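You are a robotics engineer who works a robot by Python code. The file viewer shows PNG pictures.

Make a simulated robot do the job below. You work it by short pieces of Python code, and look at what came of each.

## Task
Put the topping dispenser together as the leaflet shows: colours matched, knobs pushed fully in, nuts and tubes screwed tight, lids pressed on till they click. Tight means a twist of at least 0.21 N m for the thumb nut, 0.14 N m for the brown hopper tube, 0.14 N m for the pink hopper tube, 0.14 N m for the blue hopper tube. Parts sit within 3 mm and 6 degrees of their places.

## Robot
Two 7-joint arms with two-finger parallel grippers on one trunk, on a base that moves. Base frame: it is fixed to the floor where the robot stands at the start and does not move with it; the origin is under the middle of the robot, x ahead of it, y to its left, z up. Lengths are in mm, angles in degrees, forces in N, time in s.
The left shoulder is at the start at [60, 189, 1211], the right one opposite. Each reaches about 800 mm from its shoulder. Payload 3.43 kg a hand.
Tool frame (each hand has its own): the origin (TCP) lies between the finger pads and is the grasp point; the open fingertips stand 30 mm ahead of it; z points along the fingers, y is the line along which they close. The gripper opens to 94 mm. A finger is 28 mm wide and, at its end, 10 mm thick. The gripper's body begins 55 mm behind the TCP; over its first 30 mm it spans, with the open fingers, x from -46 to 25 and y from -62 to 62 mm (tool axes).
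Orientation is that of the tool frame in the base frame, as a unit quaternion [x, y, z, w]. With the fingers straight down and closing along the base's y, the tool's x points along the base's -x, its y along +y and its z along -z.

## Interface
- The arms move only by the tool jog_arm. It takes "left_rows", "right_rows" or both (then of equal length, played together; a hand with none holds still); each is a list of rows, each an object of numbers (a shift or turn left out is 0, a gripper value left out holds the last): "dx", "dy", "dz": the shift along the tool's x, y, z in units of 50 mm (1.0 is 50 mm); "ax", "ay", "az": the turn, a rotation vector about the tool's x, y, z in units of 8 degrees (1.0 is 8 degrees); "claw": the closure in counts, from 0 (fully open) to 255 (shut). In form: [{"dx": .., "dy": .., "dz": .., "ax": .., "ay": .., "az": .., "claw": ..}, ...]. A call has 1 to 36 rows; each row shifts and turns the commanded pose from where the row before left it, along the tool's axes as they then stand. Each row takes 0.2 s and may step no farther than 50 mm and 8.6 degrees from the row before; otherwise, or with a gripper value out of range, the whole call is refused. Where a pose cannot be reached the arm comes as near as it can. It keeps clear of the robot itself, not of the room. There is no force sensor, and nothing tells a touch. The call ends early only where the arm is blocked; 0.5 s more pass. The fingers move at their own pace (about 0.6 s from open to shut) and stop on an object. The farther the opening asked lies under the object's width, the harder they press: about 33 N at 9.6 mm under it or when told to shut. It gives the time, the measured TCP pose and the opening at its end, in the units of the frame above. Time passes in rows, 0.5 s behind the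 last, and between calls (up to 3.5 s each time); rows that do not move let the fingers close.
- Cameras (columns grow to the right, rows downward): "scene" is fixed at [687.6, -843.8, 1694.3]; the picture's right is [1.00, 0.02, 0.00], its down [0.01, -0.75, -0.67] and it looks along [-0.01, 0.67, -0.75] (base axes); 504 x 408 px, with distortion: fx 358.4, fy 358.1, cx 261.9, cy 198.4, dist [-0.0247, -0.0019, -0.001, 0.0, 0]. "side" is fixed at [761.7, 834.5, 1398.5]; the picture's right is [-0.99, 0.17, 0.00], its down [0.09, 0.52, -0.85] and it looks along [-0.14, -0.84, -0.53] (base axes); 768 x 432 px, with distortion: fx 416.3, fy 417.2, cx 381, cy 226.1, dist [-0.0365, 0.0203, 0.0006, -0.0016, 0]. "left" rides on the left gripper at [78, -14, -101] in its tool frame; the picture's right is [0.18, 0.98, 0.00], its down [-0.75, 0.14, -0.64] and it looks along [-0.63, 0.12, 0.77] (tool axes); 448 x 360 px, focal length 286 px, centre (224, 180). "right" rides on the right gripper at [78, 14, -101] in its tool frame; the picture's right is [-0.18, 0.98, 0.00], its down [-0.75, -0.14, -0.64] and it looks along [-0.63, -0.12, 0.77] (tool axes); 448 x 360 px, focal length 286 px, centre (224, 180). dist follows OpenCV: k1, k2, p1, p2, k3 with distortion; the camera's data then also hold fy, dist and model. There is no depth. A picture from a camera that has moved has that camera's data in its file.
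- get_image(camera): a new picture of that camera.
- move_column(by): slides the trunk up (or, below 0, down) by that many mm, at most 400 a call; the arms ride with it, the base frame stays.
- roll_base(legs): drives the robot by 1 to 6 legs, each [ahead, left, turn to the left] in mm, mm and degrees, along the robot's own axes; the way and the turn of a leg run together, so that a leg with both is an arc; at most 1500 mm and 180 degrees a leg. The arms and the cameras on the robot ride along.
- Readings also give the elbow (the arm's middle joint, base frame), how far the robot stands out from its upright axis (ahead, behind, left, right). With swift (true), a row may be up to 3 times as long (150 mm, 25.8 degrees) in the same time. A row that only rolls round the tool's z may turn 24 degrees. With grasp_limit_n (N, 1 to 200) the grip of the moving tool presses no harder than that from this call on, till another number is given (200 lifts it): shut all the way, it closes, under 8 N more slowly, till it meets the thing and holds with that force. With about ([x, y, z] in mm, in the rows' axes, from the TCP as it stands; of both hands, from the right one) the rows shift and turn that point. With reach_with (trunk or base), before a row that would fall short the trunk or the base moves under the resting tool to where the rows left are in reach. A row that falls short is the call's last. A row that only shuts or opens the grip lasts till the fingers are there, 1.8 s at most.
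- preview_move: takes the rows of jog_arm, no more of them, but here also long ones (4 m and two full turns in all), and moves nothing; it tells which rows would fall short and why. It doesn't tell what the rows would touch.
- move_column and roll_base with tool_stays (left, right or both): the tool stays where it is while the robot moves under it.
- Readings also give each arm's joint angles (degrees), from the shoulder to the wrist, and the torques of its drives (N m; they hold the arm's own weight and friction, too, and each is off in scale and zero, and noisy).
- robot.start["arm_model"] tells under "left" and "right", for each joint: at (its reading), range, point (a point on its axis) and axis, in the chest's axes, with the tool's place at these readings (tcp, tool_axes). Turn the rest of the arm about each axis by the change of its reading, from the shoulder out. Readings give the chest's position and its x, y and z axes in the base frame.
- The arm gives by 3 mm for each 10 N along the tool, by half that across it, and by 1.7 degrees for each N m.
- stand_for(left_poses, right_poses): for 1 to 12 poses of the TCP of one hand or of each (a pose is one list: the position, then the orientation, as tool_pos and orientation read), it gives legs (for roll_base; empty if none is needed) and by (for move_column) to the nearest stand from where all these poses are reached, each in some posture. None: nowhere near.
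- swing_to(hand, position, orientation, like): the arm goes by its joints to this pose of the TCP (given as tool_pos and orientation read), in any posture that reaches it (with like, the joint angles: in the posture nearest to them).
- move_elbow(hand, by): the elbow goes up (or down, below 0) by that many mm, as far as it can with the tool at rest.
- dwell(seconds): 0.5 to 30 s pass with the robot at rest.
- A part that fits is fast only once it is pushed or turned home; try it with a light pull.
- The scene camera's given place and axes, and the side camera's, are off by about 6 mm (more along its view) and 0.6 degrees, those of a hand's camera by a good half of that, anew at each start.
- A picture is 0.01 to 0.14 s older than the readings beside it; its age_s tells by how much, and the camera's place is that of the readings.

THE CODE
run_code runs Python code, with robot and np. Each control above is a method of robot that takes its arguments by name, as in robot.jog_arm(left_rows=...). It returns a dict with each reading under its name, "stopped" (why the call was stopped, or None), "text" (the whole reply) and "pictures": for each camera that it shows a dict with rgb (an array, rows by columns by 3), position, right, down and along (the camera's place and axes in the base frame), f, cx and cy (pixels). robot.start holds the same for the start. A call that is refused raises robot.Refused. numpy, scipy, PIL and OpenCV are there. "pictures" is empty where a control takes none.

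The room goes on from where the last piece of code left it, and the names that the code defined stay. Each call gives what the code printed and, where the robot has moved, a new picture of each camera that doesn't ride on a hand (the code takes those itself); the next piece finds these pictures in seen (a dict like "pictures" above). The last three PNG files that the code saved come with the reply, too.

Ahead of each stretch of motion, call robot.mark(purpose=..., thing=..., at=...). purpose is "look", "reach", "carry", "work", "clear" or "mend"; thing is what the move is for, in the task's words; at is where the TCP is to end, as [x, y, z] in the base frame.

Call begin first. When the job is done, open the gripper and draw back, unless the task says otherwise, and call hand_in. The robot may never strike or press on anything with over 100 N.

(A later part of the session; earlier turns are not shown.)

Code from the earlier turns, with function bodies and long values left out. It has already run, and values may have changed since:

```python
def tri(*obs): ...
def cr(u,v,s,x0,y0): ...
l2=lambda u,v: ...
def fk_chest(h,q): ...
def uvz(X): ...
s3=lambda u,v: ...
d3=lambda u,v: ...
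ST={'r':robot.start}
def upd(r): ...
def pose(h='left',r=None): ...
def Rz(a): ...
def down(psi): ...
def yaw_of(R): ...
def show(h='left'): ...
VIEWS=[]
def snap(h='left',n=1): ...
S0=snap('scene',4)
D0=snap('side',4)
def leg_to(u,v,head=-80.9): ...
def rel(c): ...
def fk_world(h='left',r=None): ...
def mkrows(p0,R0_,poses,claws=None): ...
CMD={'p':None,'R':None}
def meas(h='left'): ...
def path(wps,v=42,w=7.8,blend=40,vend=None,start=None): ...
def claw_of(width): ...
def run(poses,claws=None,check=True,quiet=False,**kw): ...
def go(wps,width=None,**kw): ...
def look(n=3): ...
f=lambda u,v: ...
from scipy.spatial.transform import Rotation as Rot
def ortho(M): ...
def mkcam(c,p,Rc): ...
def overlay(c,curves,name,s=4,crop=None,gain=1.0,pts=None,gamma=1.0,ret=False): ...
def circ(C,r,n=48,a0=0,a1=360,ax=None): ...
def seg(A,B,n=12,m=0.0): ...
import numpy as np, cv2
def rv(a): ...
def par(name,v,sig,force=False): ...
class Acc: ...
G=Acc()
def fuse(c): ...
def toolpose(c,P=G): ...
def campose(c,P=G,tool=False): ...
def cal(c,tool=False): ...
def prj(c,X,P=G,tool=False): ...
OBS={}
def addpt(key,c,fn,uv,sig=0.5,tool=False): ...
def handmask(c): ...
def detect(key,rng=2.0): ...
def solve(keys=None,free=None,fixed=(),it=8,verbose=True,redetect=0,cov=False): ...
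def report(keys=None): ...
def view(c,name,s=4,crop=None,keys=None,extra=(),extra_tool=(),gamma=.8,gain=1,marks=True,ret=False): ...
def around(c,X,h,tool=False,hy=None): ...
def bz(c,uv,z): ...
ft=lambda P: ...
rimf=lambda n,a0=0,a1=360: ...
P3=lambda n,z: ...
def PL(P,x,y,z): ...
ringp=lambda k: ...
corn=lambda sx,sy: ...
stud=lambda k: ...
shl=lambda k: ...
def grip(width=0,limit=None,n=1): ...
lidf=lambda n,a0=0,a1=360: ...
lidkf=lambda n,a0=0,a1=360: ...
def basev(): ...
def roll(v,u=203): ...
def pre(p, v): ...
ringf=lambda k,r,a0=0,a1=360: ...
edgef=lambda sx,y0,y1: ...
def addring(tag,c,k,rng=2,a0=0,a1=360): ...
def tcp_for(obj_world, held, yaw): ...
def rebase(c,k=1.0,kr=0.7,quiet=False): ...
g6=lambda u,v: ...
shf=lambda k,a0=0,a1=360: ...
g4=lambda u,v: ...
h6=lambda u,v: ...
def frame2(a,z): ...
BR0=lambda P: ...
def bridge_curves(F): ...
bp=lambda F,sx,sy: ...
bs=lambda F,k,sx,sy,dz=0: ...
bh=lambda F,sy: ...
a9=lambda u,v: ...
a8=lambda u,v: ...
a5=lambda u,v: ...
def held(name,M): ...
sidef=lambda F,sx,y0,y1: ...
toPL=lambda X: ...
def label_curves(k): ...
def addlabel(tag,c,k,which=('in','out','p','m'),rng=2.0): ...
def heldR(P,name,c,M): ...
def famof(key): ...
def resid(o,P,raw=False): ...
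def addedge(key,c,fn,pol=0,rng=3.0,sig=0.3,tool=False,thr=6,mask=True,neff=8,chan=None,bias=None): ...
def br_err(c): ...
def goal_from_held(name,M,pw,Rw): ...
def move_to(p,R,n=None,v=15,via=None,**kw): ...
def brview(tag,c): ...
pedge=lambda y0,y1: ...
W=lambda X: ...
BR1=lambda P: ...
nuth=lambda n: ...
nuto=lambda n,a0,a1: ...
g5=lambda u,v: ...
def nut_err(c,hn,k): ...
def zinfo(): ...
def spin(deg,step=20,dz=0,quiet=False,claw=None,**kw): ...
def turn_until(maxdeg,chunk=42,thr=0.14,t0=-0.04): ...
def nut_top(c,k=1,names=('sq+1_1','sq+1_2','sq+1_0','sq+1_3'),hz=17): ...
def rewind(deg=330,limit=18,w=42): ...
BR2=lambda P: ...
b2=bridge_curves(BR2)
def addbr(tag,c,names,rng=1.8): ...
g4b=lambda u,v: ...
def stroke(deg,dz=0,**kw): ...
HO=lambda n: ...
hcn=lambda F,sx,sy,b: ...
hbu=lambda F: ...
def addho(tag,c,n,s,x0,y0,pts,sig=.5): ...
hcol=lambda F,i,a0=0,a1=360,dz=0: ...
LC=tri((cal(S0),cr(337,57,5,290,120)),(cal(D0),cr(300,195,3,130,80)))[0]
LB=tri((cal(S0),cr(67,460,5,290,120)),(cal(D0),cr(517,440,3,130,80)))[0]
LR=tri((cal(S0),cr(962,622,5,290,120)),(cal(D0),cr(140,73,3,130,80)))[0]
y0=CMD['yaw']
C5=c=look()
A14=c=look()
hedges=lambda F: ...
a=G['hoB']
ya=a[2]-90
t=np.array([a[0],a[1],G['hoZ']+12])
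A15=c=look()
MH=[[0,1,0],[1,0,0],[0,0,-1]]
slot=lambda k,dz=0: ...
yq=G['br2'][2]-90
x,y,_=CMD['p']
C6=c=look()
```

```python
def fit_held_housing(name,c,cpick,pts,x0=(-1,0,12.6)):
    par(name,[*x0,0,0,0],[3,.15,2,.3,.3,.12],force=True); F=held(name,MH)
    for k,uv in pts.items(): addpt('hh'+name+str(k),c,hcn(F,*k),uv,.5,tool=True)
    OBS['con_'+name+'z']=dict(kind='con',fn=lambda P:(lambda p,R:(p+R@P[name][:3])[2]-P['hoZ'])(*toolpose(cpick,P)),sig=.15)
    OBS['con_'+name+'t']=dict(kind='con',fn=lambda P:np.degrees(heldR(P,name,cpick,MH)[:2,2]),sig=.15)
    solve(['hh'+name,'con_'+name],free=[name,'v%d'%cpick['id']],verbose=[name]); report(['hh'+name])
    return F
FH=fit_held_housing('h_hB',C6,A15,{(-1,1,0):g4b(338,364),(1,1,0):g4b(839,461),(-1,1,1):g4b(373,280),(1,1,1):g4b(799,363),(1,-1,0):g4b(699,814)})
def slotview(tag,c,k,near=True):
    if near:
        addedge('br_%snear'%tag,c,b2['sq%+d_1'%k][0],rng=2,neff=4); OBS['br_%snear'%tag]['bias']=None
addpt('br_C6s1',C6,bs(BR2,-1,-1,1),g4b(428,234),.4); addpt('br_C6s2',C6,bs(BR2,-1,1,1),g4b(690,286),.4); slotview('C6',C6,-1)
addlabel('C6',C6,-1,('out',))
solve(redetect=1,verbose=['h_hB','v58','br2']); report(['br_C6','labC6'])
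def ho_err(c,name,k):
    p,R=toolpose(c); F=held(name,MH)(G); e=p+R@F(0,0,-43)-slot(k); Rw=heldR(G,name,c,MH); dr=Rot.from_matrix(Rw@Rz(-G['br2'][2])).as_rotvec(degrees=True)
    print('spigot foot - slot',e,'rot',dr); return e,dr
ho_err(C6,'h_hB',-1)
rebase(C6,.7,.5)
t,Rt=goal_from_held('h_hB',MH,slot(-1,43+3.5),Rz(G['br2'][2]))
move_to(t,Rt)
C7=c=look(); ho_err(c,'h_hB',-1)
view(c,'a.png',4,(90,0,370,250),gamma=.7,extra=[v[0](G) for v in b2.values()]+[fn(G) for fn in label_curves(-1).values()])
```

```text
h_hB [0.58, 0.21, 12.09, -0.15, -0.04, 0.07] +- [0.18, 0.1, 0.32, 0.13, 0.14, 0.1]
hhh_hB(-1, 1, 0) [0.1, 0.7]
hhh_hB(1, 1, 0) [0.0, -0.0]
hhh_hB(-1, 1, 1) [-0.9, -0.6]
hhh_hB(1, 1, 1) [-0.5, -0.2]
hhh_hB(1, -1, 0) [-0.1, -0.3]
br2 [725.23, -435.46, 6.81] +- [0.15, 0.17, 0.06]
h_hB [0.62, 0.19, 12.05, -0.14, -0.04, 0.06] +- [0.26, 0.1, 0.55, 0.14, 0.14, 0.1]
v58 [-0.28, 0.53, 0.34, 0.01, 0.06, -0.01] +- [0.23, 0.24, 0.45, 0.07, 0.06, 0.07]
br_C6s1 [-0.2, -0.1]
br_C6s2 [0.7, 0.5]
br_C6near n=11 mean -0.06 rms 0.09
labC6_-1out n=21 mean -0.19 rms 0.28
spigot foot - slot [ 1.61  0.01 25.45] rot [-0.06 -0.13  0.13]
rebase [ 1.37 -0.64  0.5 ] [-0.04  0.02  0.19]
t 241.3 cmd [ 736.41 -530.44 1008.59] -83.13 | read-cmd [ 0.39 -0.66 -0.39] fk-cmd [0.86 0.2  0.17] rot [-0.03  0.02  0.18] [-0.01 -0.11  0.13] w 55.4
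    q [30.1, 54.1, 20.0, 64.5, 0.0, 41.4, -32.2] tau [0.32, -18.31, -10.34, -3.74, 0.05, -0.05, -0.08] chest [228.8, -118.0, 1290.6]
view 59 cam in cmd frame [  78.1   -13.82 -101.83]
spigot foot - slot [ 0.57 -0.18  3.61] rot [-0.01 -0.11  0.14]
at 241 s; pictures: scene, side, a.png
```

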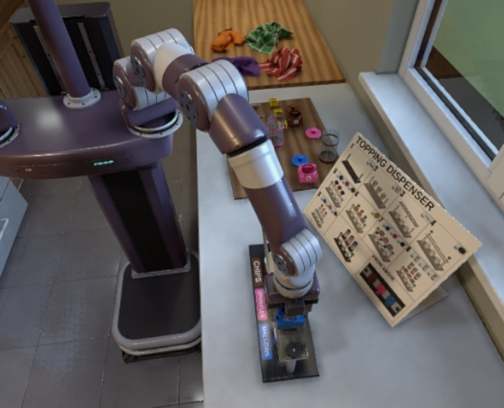

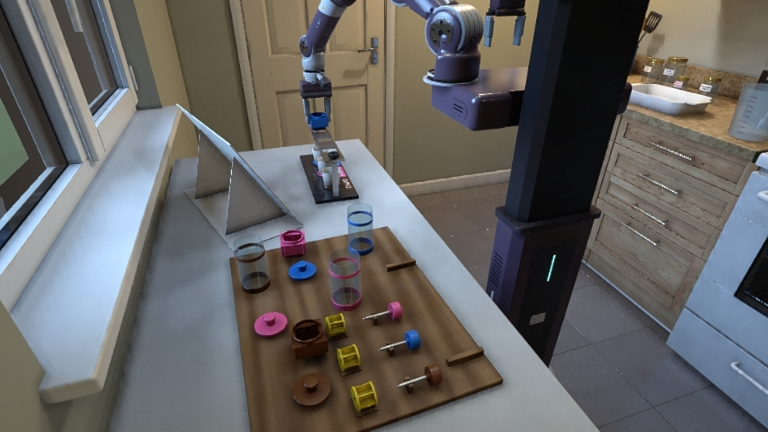

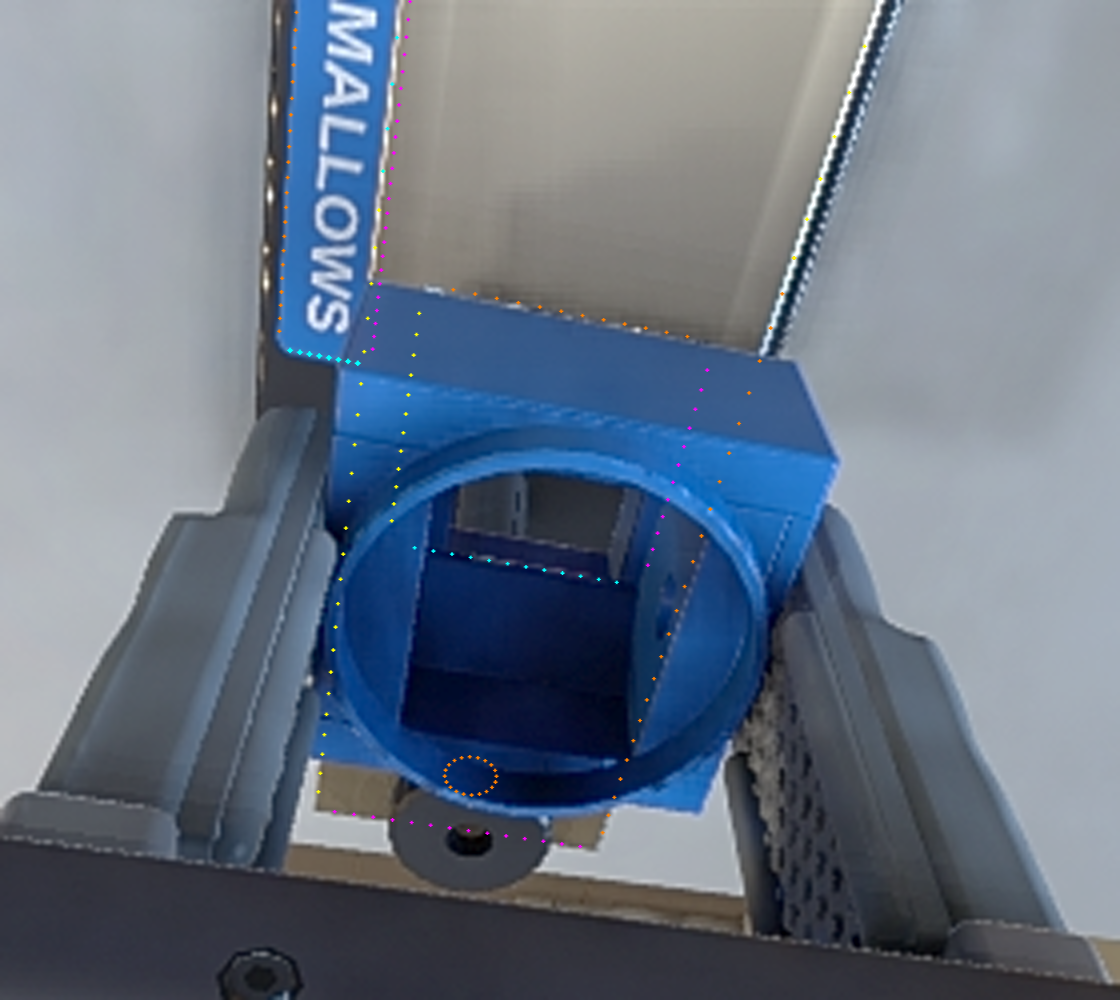

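```python
move_to(CMD['p']+[-.4,.1,-10],CMD['R'],via=[CMD['p']+[-.4,.1,-1.5]],v=5)
d=(pose()[0][2]+fk_world()[0][2])/2-CMD['p'][2]
print(d)
if d<2.5:
    move_to(CMD['p']+[0,0,-11.5],CMD['R'],v=5)
C8=c=look(); ho_err(c,'h_hB',-1)
view(c,'a.png',4,(90,0,370,250),gamma=.7,extra=[v[0](G) for v in b2.values()]+[fn(G) for fn in label_curves(-1).values()],extra_tool=hedges(FH))
```

```text
t 242.4 cmd [ 736.01 -530.34  998.59] -83.13 | read-cmd [ 0.99 -0.86 -2.39] fk-cmd [ 1.    0.44 -0.73] rot [ 0.05 -0.06  0.18] [-0.   -0.11  0.23] w 55.4
    q [30.1, 55.5, 20.2, 63.8, 0.0, 40.5, -32.1] tau [0.0, -18.37, -10.41, -3.89, 0.07, -0.09, -0.04] chest [228.8, -118.0, 1290.6]
-1.558108679459906
t 243.4 cmd [ 736.01 -530.34  987.09] -83.13 | read-cmd [ 0.29 -0.06  2.71] fk-cmd [-0.06  0.1   3.81] rot [-0.03  0.02  0.1 ] [-0.08 -0.1   0.21] w 55.4
    q [30.1, 56.9, 20.1, 62.8, 0.1, 40.2, -32.2] tau [-0.14, -13.93, -8.31, -2.96, 0.11, -0.22, -0.03] chest [226.9, -117.0, 1291.0]
view 60 cam in cmd frame [  78.53  -13.17 -104.43]
spigot foot - slot [  0.15   0.3  -14.87] rot [-0.04 -0.08  0.15]
at 243 s; pictures: scene, side, a.png
```

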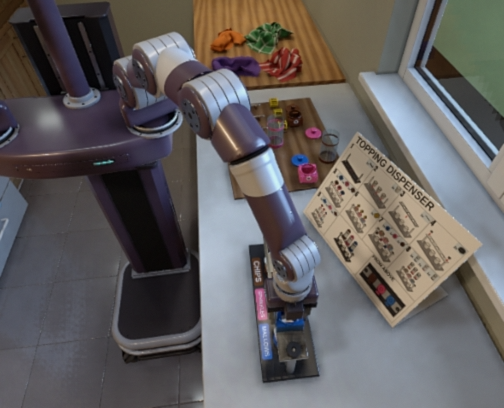

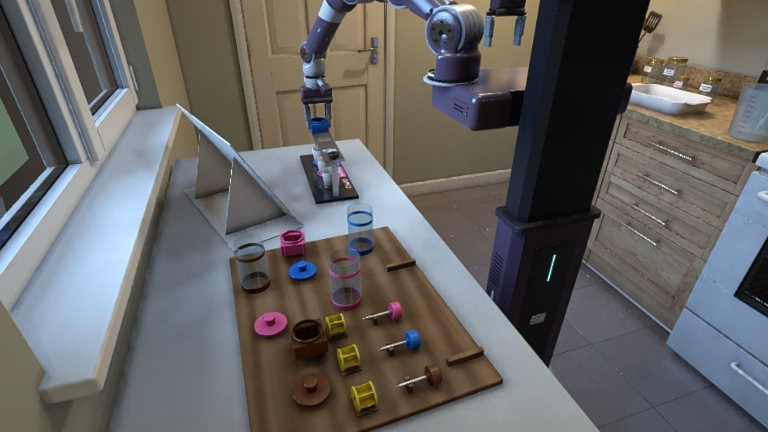

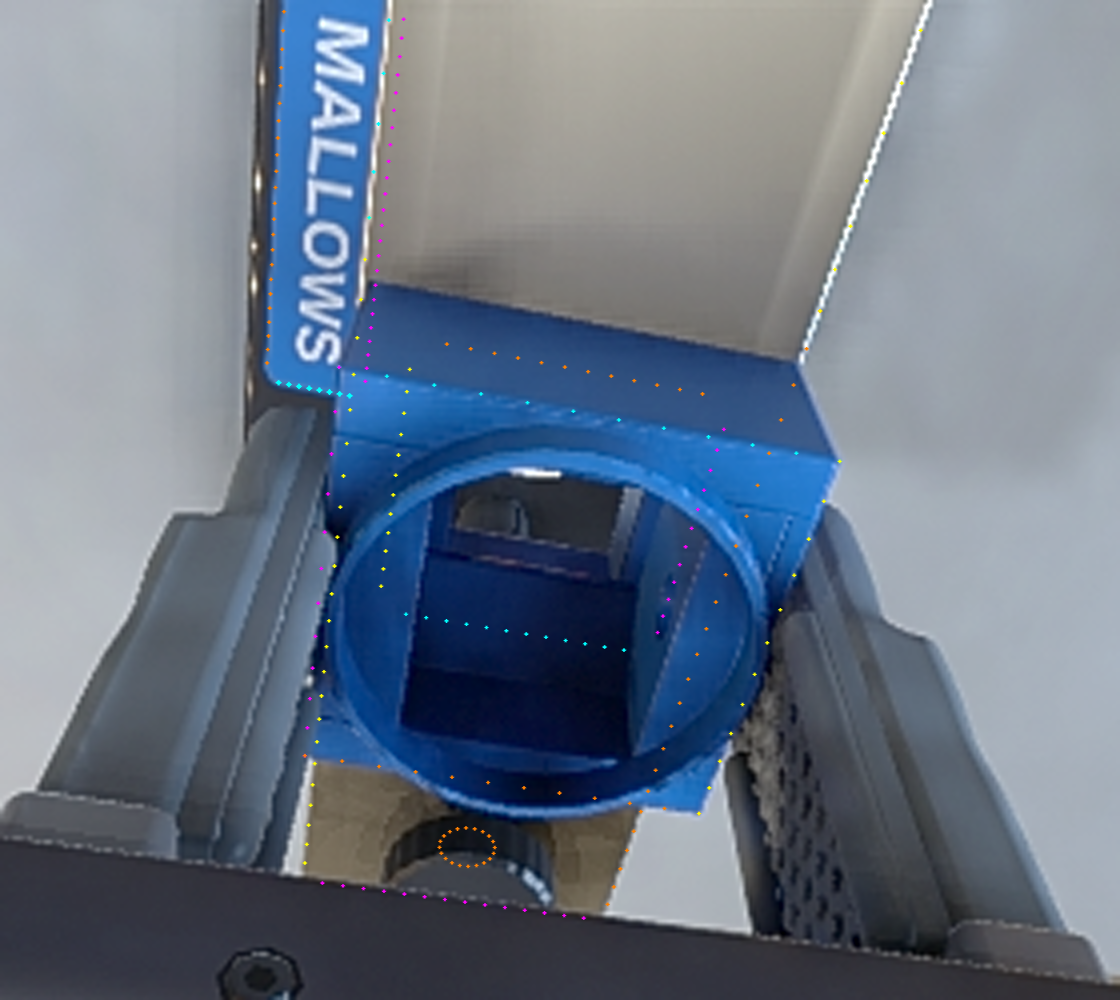

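```python
def seat_from_hand(c,name,key):
    p,R=toolpose(c); Rw=heldR(G,name,c,MH); q=p+R@G[name][:3]
    par(key,[q[0],q[1],np.degrees(np.arctan2(Rw[1,0],Rw[0,0]))],[.8,.8,.8],force=True)
seat_from_hand(C8,'h_hB','sB')
SE=lambda n:(lambda P:frame2(P[n],P['shZ']+P['brT']+P['hoD'][2]))
robot.mark(purpose='clear',thing='blue housing',at=[733,-490,1045])
grip(70)
x,y,_=CMD['p']; y0=CMD['yaw']
go([((x,y,1030),y0),(slot(-1,97)+[-6,35,0],y0+5)],blend=20,vend=12)
C9=c=look()
view(c,'b.png',4,(90,0,370,250),gamma=.7,extra=hedges(SE('sB'))+[v[0](G) for v in b2.values()])
a=G['hoP']; ya=a[2]-90
robot.mark(purpose='reach',thing='pink housing',at=[float(a[0]),float(a[1]),885])
go([((735,-170,1040),-40),((a[0]-25,a[1],975),ya)],blend=70,vend=8)
A16=c=look()
view(c,'a.png',4,(90,0,370,250),extra=hedges(HO('hoP')),gamma=.7)
```

```text
t 244.3 cmd [ 736.01 -530.34  987.09] -83.13 | read-cmd [ 0.39  0.24 -0.79] fk-cmd [-1.17 -0.01 -0.43] rot [ 0.05 -0.06 -0.39] [ 0.02 -0.01 -0.39] w 70.2
    q [30.1, 57.2, 20.3, 62.8, 0.1, 39.8, -32.8] tau [0.08, -18.55, -10.6, -3.88, 0.02, 0.02, -0.04] chest [226.9, -118.4, 1291.0]
t 245.6 cmd [ 730.49 -494.8  1047.03] -78.13 | read-cmd [-0.59  0.2  -0.73] fk-cmd [-1.77 -0.3   0.64] rot [-0.14 -0.18 -0.11] [-0.33 -0.35 -0.05] w 70.2
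    q [32.2, 42.3, 23.6, 75.3, -0.1, 38.3, -29.4] tau [-0.21, -15.99, -10.32, -3.9, -0.04, -0.01, 0.0] chest [226.9, -118.3, 1291.0]
view 61 cam in cmd frame [  78.68  -15.03 -100.07]
t 250.0 cmd [801.92   7.92 975.  ] 2.92 | read-cmd [ 0.88 -0.22 -0.4 ] fk-cmd [0.9  1.77 0.34] rot [ 0.35 -0.22 -0.06] [ 0.18 -0.28  0.01] w 70.2
    q [102.8, 42.5, 32.7, 81.6, -0.3, 22.8, -18.7] tau [-0.61, -15.79, -8.95, -2.4, 0.08, -0.12, 0.01] chest [227.9, -114.8, 1291.5]
view 62 cam in cmd frame [  76.03  -13.97 -101.3 ]
at 250 s; pictures: scene, side, b.png, a.png
```

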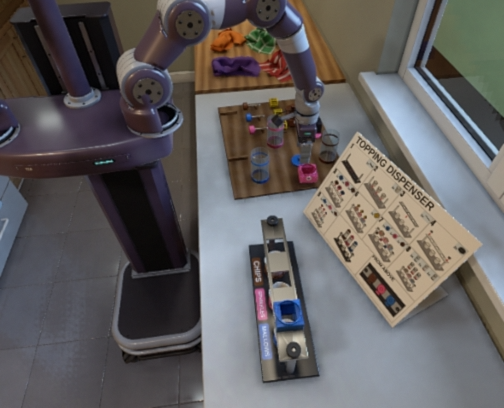

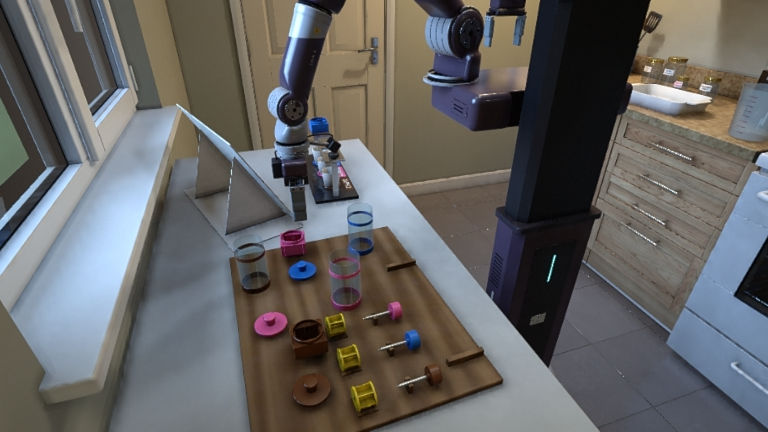

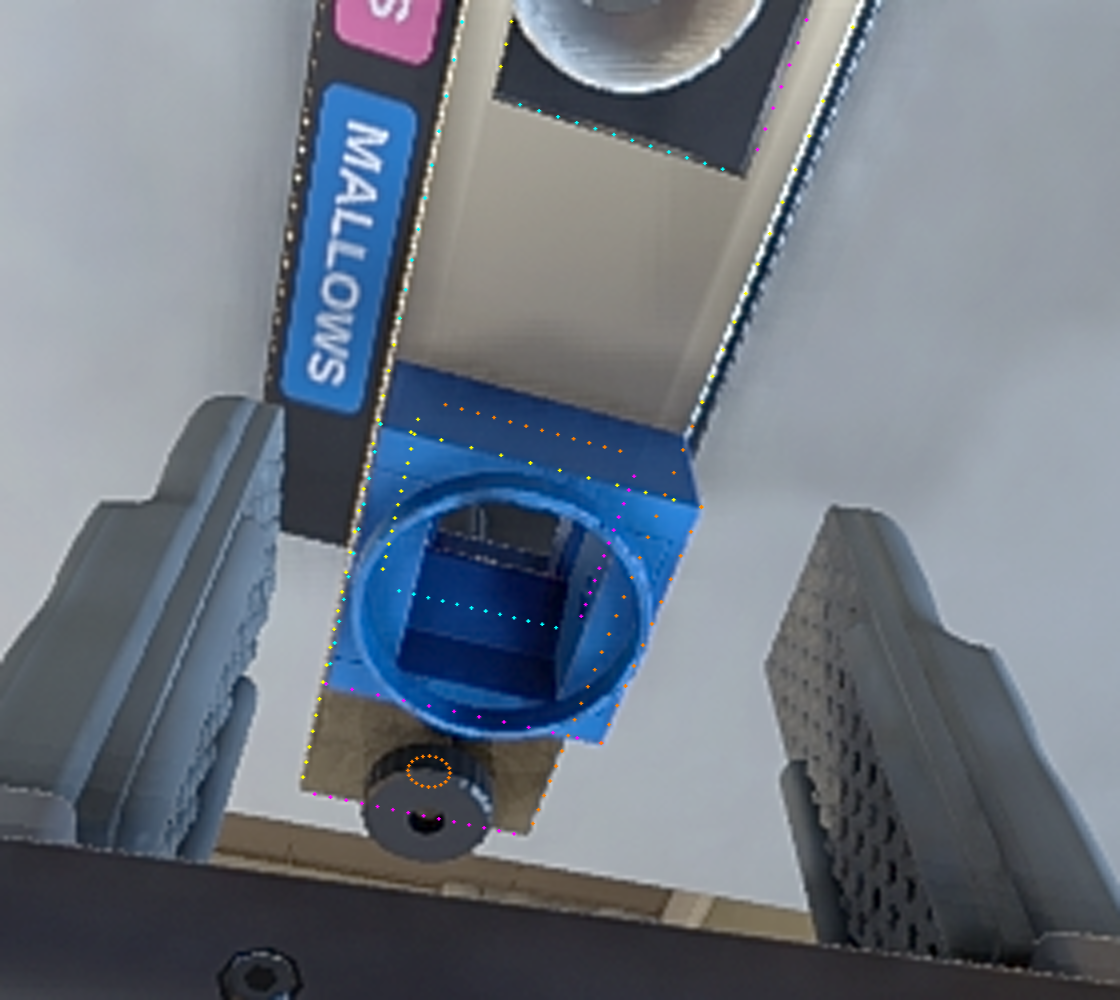

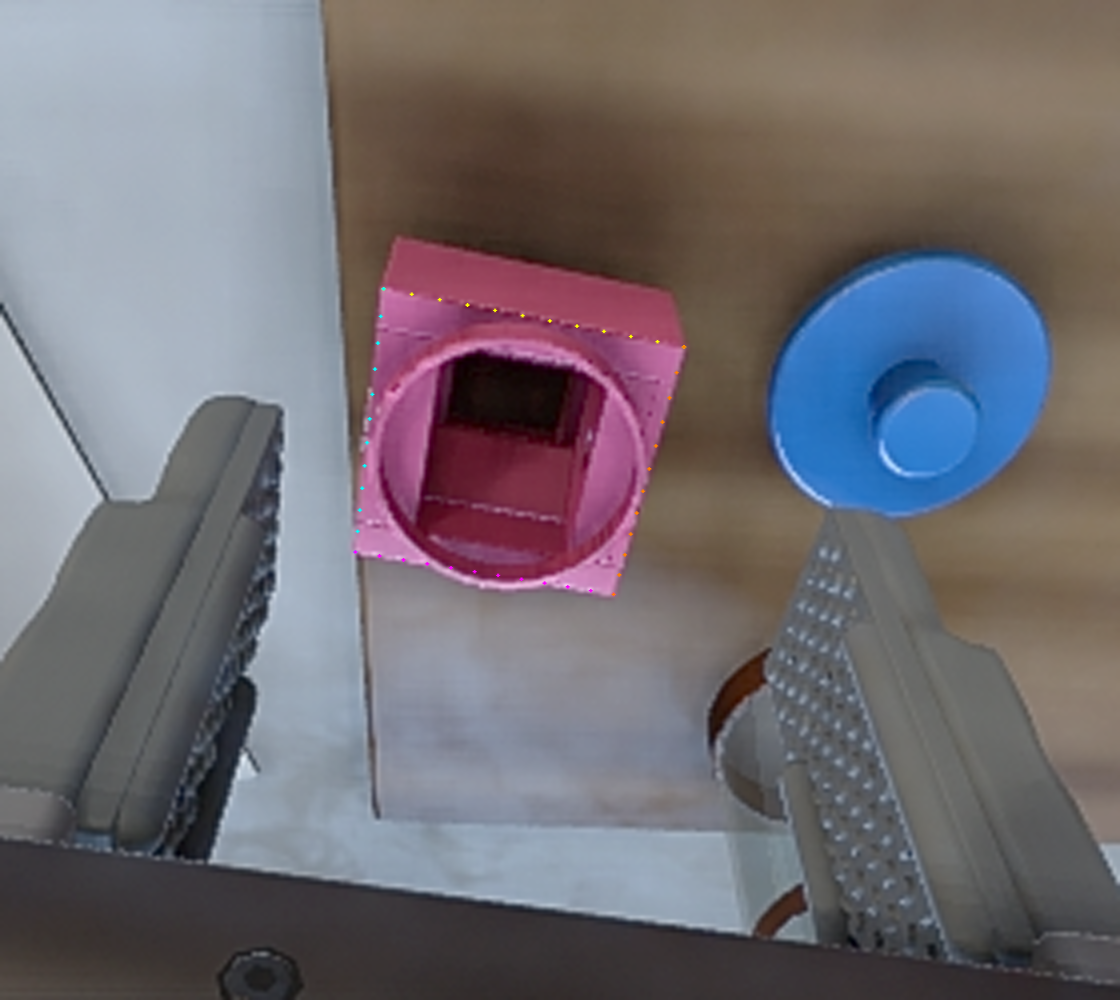

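```python
rebase(A16,.5,.4)
a=G['hoP']; ya=a[2]-90; t=np.array([a[0],a[1],G['hoZ']+12])
go([(t+[0,0,50],ya),(t,ya)],blend=20,v=30,vend=6)
grip(0,200)
A17=look(); assert 53<ST['r']['left_gripper_width']<57.5
robot.mark(purpose='carry',thing='pink housing',at=[float(slot(0)[0]),float(slot(0)[1]),990])
x,y,_=CMD['p']
go([((x,y,960),ya),((740,-150,1048),ya-45),(slot(0,98),yq),(slot(0,80),yq)],blend=50,vend=6)
C10=c=look()
par('h_hP',[0,0,12,0,0,0],1)
view(c,'a.png',4,(90,0,370,250),gamma=.7,extra=[v[0](G) for v in b2.values()])
```

```text
rebase [1.46 0.43 0.05] [ 0.27 -0.2  -0.01]
t 251.8 cmd [826.92   7.92 884.79] 2.92 | read-cmd [ 1.68 -1.62 -2.49] fk-cmd [-0.7   0.51 -0.67] rot [-0.12  0.11 -0.06] [-0.26  0.2  -0.14] w 70.2
    q [101.6, 61.8, 29.9, 66.2, 0.3, 22.3, -18.2] tau [-0.01, -17.2, -8.63, -2.26, 0.06, -0.11, -0.02] chest [228.1, -114.7, 1291.5]
t 252.9 cmd [826.92   7.92 884.79] 2.92 | read-cmd [ 1.78 -1.12 -1.19] fk-cmd [ 0.58 -0.53 -0.39] rot [-0.12  0.23 -0.06] [-0.22  0.22 -0.23] w 55.2
    q [101.4, 61.9, 29.8, 66.0, 0.2, 22.5, -18.0] tau [-0.09, -16.9, -8.67, -2.38, 0.12, -0.02, -0.07] chest [228.0, -114.8, 1291.5]
view 63 cam in cmd frame [  74.87  -14.73 -100.61]
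t 257.8 cmd [ 725.23 -435.46 1030.03] -83.18 | read-cmd [ 0.77  1.56 -0.93] fk-cmd [-1.39  1.63 -0.13] rot [-0.16 -0.01 -0.17] [-0.18 -0.07 -0.12] w 55.2
    q [37.1, 35.7, 30.3, 84.1, 0.1, 29.7, -39.6] tau [0.03, -15.11, -9.72, -3.28, 0.02, 0.01, -0.02] chest [227.5, -116.6, 1290.2]
view 64 cam in cmd frame [  79.89  -13.14 -101.27]
at 258 s; pictures: scene, side, a.png
```

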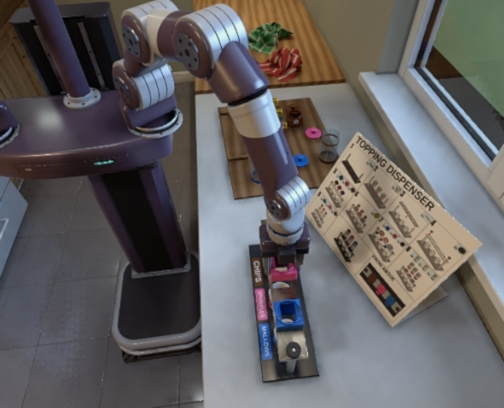

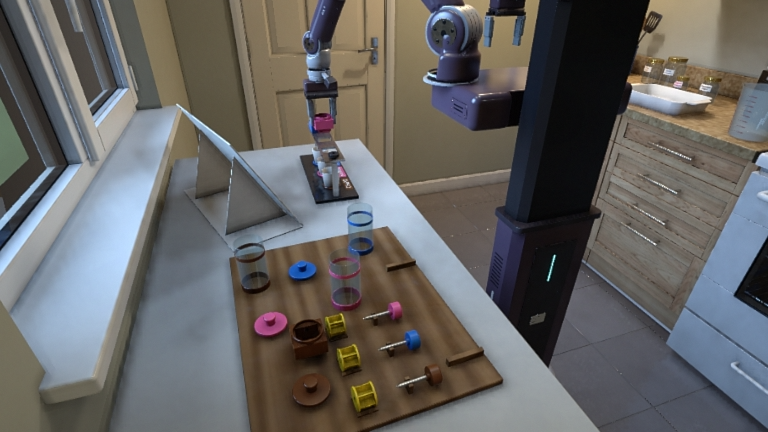

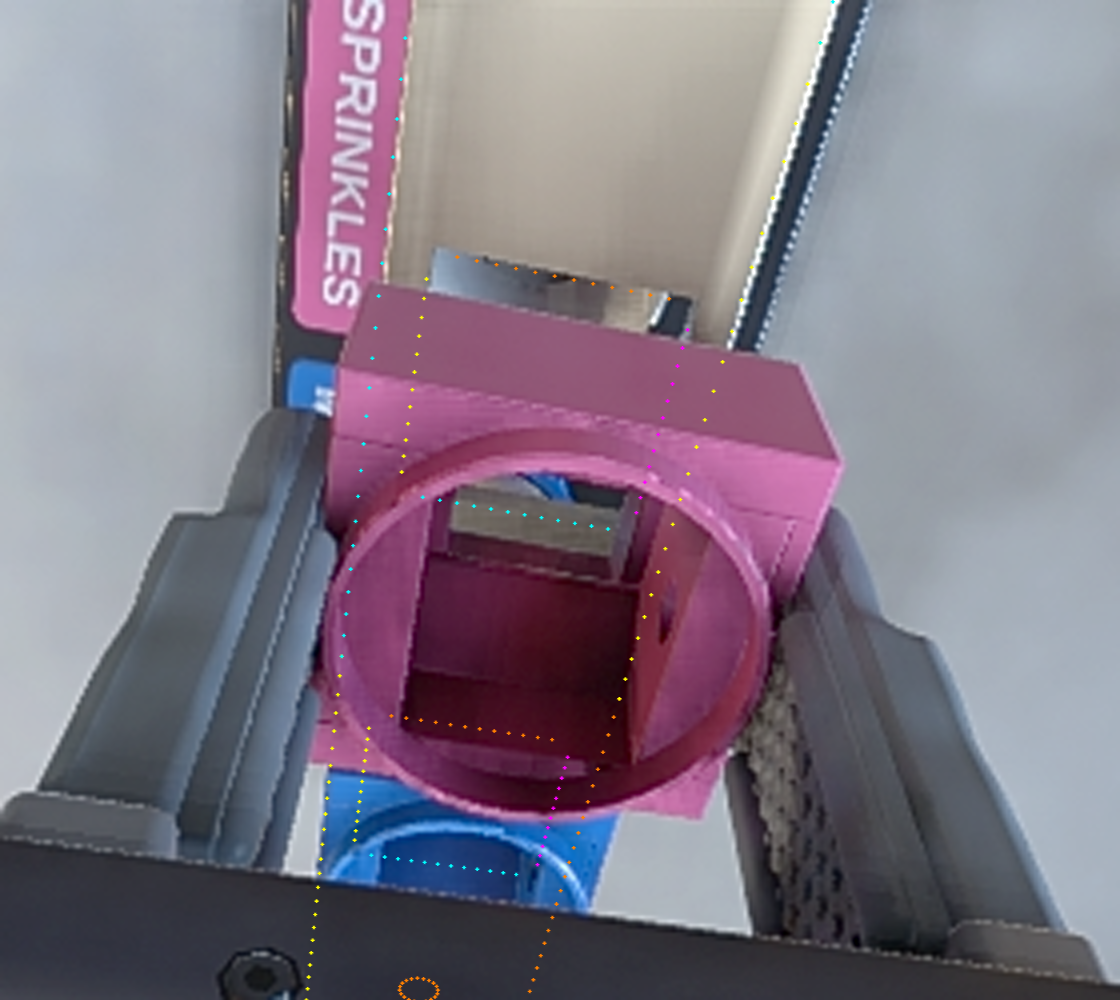

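```python
FH=fit_held_housing('h_hP',C10,A17,{(-1,1,0):g4b(337,364),(1,1,0):g4b(843,463),(-1,1,1):g4b(371,281),(1,1,1):g4b(801,364),(1,-1,0):g4b(700,820)})
addpt('br_C10s1',C10,bs(BR2,0,-1,1),g4b(436,247),.4); addpt('br_C10s2',C10,bs(BR2,0,1,1),g4b(694,299),.4); slotview('C10',C10,0)
addlabel('C10',C10,0,('out',)); addlabel('C9',C9,-1); addbr('C9',C9,['sq+0_3','sq+0_0','sq+0_2'])
solve(redetect=1,verbose=['h_hP','v64','br2','he']); report(['br_C10','labC10'])
ho_err(C10,'h_hP',0)
rebase(C10,.7,.5)
t,Rt=goal_from_held('h_hP',MH,slot(0,43+3.5),Rz(G['br2'][2]))
move_to(t,Rt)
C11=c=look(); addlabel('C11',C11,0,('out','m')); solve(['labC11'],free=['v%d'%c['id']],redetect=1); e,dr=ho_err(c,'h_hP',0)
view(c,'a.png',4,(90,0,370,250),gamma=.7,extra=[v[0](G) for v in b2.values()])
```

```text
h_hP [1.03, 0.15, 10.76, -0.24, -0.22, 0.07] +- [0.18, 0.1, 0.32, 0.13, 0.14, 0.1]
hhh_hP(-1, 1, 0) [0.0, 0.9]
hhh_hP(1, 1, 0) [-0.1, -0.0]
hhh_hP(-1, 1, 1) [-0.6, -0.7]
hhh_hP(1, 1, 1) [-0.3, -0.0]
hhh_hP(1, -1, 0) [0.0, -0.5]
br2 [725.25, -435.48, 6.8] +- [0.13, 0.15, 0.06]
h_hP [1.02, 0.14, 10.8, -0.23, -0.21, 0.06] +- [0.26, 0.1, 0.54, 0.13, 0.14, 0.1]
he [2.02, -2.25, -2.93, 0.06, 0.09, -0.39] +- [0.16, 0.11, 0.39, 0.03, 0.04, 0.03]
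v64 [-0.24, -0.54, 0.55, -0.01, 0.02, 0.0] +- [0.22, 0.23, 0.44, 0.07, 0.06, 0.07]
br_C10s1 [-0.8, -0.0]
br_C10s2 [0.8, 0.1]
br_C10near n=12 mean 0.04 rms 0.12
labC10_0out n=21 mean -0.03 rms 0.18
spigot foot - slot [ 0.17  1.81 26.53] rot [-0.35 -0.31 -0.19]
rebase [-0.06  1.06  0.23] [-0.17 -0.05 -0.15]
t 258.8 cmd [ 725.29 -436.55 1007.23] -83.13 | read-cmd [-0.29 -0.95 -0.63] fk-cmd [-0.61  0.99 -0.67] rot [-0.03 -0.08 -0.22] [-0.15 -0.11 -0.17] w 55.2
    q [37.0, 39.4, 30.8, 81.8, 0.1, 28.1, -39.5] tau [-0.12, -16.11, -9.5, -2.96, 0.05, -0.1, -0.03] chest [227.6, -116.6, 1290.2]
view 65 cam in cmd frame [  77.88  -12.11 -100.53]
v65 [0.11, 0.3, -0.15, 0.02, -0.01, -0.01] +- [0.24, 0.32, 0.47, 0.07, 0.06, 0.07]
spigot foot - slot [ 0.62 -0.02  2.72] rot [-0.08 -0.11 -0.21]
at 259 s; pictures: scene, side, a.png
```

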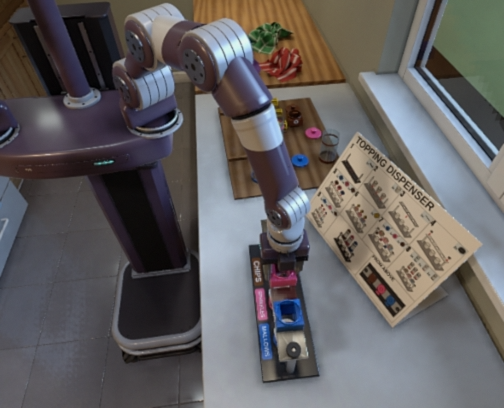

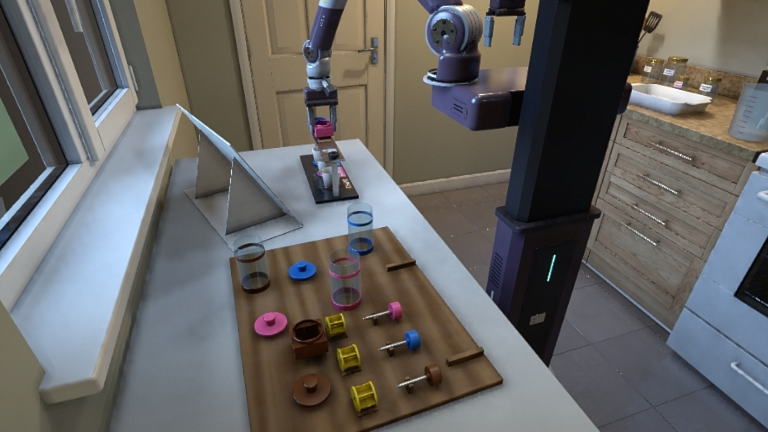

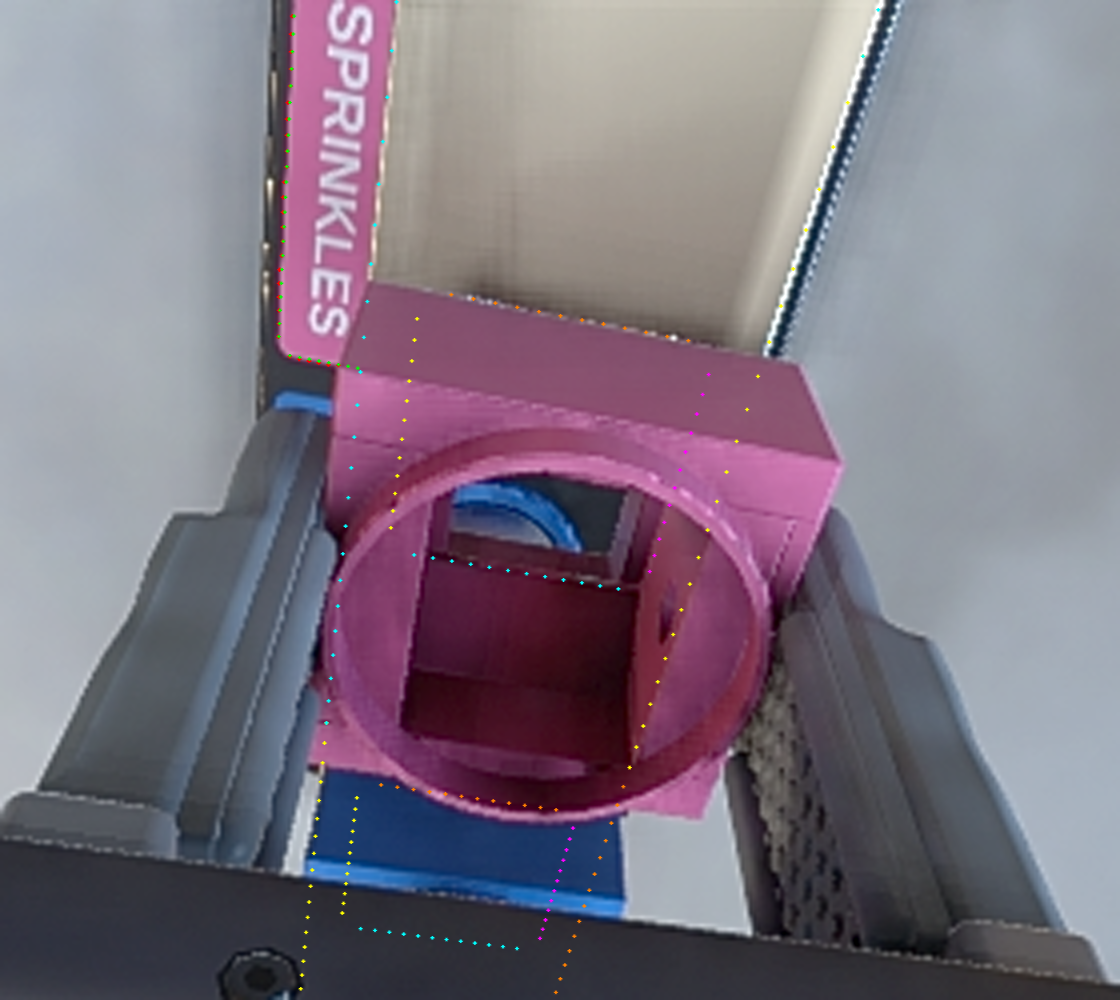

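```python
def insert_housing(e):
    o=np.array([-.7*e[0],-.7*e[1],0])
    move_to(CMD['p']+o+[0,0,-e[2]-6],CMD['R'],via=[CMD['p']+o+[0,0,-1.2]],v=5)
    d=(pose()[0][2]+fk_world()[0][2])/2-CMD['p'][2]; print(d); assert d<2.2
    move_to(CMD['p']+[0,0,-12],CMD['R'],v=5)
insert_housing(e)
C12=c=look(); ho_err(c,'h_hP',0); seat_from_hand(C12,'h_hP','sP')
view(c,'a.png',4,(90,0,370,250),gamma=.7,extra=[v[0](G) for v in b2.values()],extra_tool=hedges(FH))
```

```text
t 259.7 cmd [ 724.86 -436.54  998.51] -83.13 | read-cmd [ 0.74 -1.46 -0.31] fk-cmd [-0.52  1.3  -0.76] rot [-0.03 -0.08 -0.22] [-0.15 -0.12 -0.07] w 55.2
    q [37.0, 40.6, 31.1, 81.2, 0.1, 27.2, -39.4] tau [0.12, -16.06, -9.42, -2.98, 0.06, -0.11, -0.05] chest [227.6, -116.6, 1290.2]
-0.5351183026117496
t 260.8 cmd [ 724.86 -436.54  986.51] -83.13 | read-cmd [0.24 0.24 1.79] fk-cmd [-1.22 -0.43  3.19] rot [-0.03 -0.08 -0.22] [-0.11 -0.08 -0.07] w 55.2
    q [37.0, 42.2, 31.3, 80.2, 0.1, 26.5, -39.4] tau [0.04, -13.28, -8.04, -2.48, 0.15, -0.27, -0.07] chest [226.5, -118.0, 1291.8]
view 66 cam in cmd frame [  79.18  -13.75 -102.14]
spigot foot - slot [ -0.51   0.33 -15.47] rot [-0.08 -0.11 -0.16]
at 261 s; pictures: scene, side, a.png
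```

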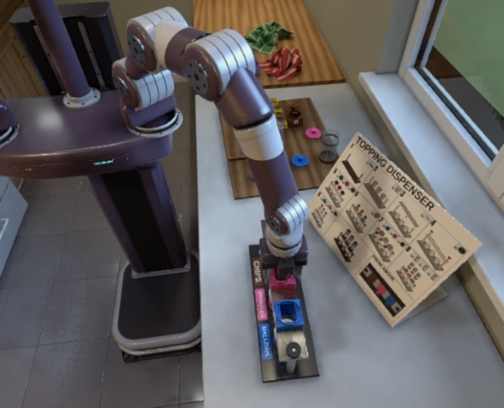

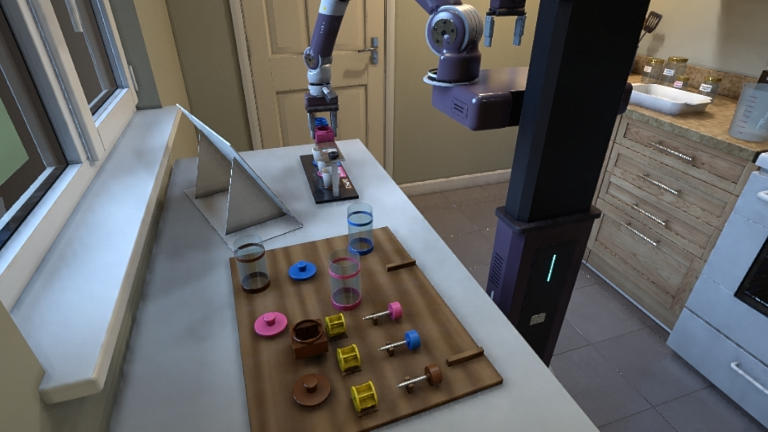

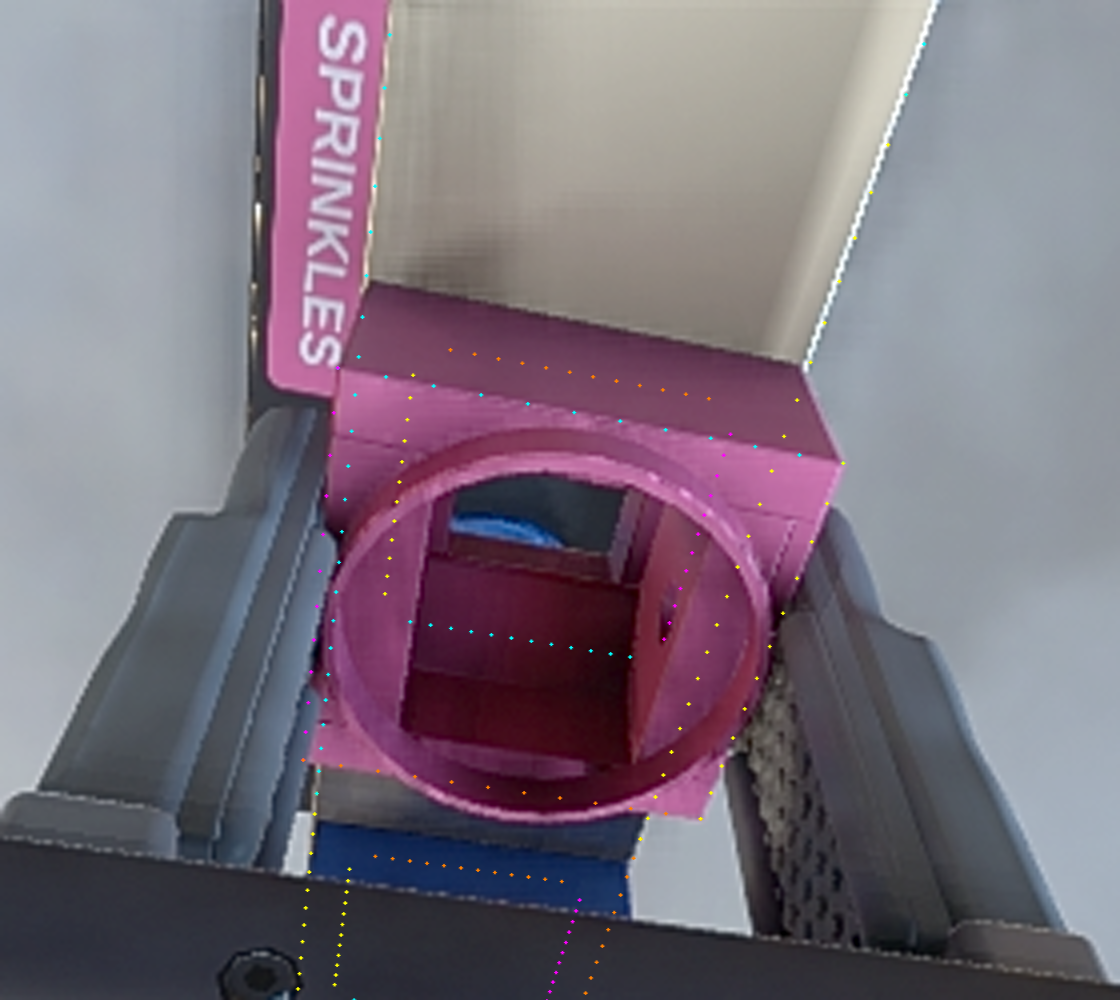

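```python
robot.mark(purpose='clear',thing='pink housing',at=[720,-400,1045])
grip(70)
x,y,_=CMD['p']; y0=CMD['yaw']
go([((x,y,1030),y0),(slot(0,97)+[-6,35,0],y0+5)],blend=20,vend=12)
C13=c=look()
view(c,'b.png',4,(90,0,370,250),gamma=.7,extra=hedges(SE('sP'))+[v[0](G) for v in b2.values()])
a=G['hoC']; ya=a[2]-90
robot.mark(purpose='reach',thing='brown housing',at=[float(a[0]),float(a[1]),885])
roll(-20)
go([((730,100,1020),-15),((755,312,985),ya)],blend=70,vend=8)
A18=c=look()
view(c,'a.png',3,extra=hedges(HO('hoC')),gamma=.7)
```

```text
t 261.4 cmd [ 724.86 -436.54  986.51] -83.13 | read-cmd [ 0.84 -0.86  0.19] fk-cmd [-0.03  1.11 -0.42] rot [-0.04  0.08 -0.22] [-0.07 -0.03 -0.07] w 70.1
    q [37.0, 42.4, 31.4, 80.1, 0.1, 26.3, -39.4] tau [0.16, -15.8, -9.28, -2.63, 0.11, -0.08, -0.07] chest [228.2, -116.9, 1290.6]
t 262.8 cmd [ 719.25 -400.48 1046.93] -78.13 | read-cmd [ 0.05 -0.52 -0.33] fk-cmd [-0.82  0.83 -0.46] rot [-0.16 -0.02 -0.26] [-0.17  0.05 -0.2 ] w 70.1
    q [40.2, 29.1, 32.4, 90.8, 0.3, 27.6, -37.9] tau [-0.36, -13.31, -9.56, -3.19, -0.03, 0.02, -0.01] chest [227.8, -116.7, 1290.7]
view 67 cam in cmd frame [  78.45  -14.53 -100.37]
t 264.7 rolled [-129.4, -1.8, 0.1] base uv [204.8  -20.75] -80.9 cmd [ 696.93 -273.06 1046.93] -78.22 zread 1046.0 1047.4479365427403 w 70.1
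t 268.9 cmd [755. 312. 985.] 9.54 | read-cmd [ 0.8  1.  -2.6] fk-cmd [-0.03  1.77 -1.47] rot [-0.46 -0.04  0.1 ] [-0.4 -0.1  0. ] w 70.1
    q [123.8, 54.7, 23.3, 64.3, 0.5, 37.8, -33.9] tau [0.25, -16.85, -10.27, -3.87, 0.13, 0.01, -0.04] chest [204.8, 12.1, 1291.1]
view 68 cam in cmd frame [ 76.05 -10.85 -99.2 ]
at 269 s; pictures: scene, side, b.png, a.png
```

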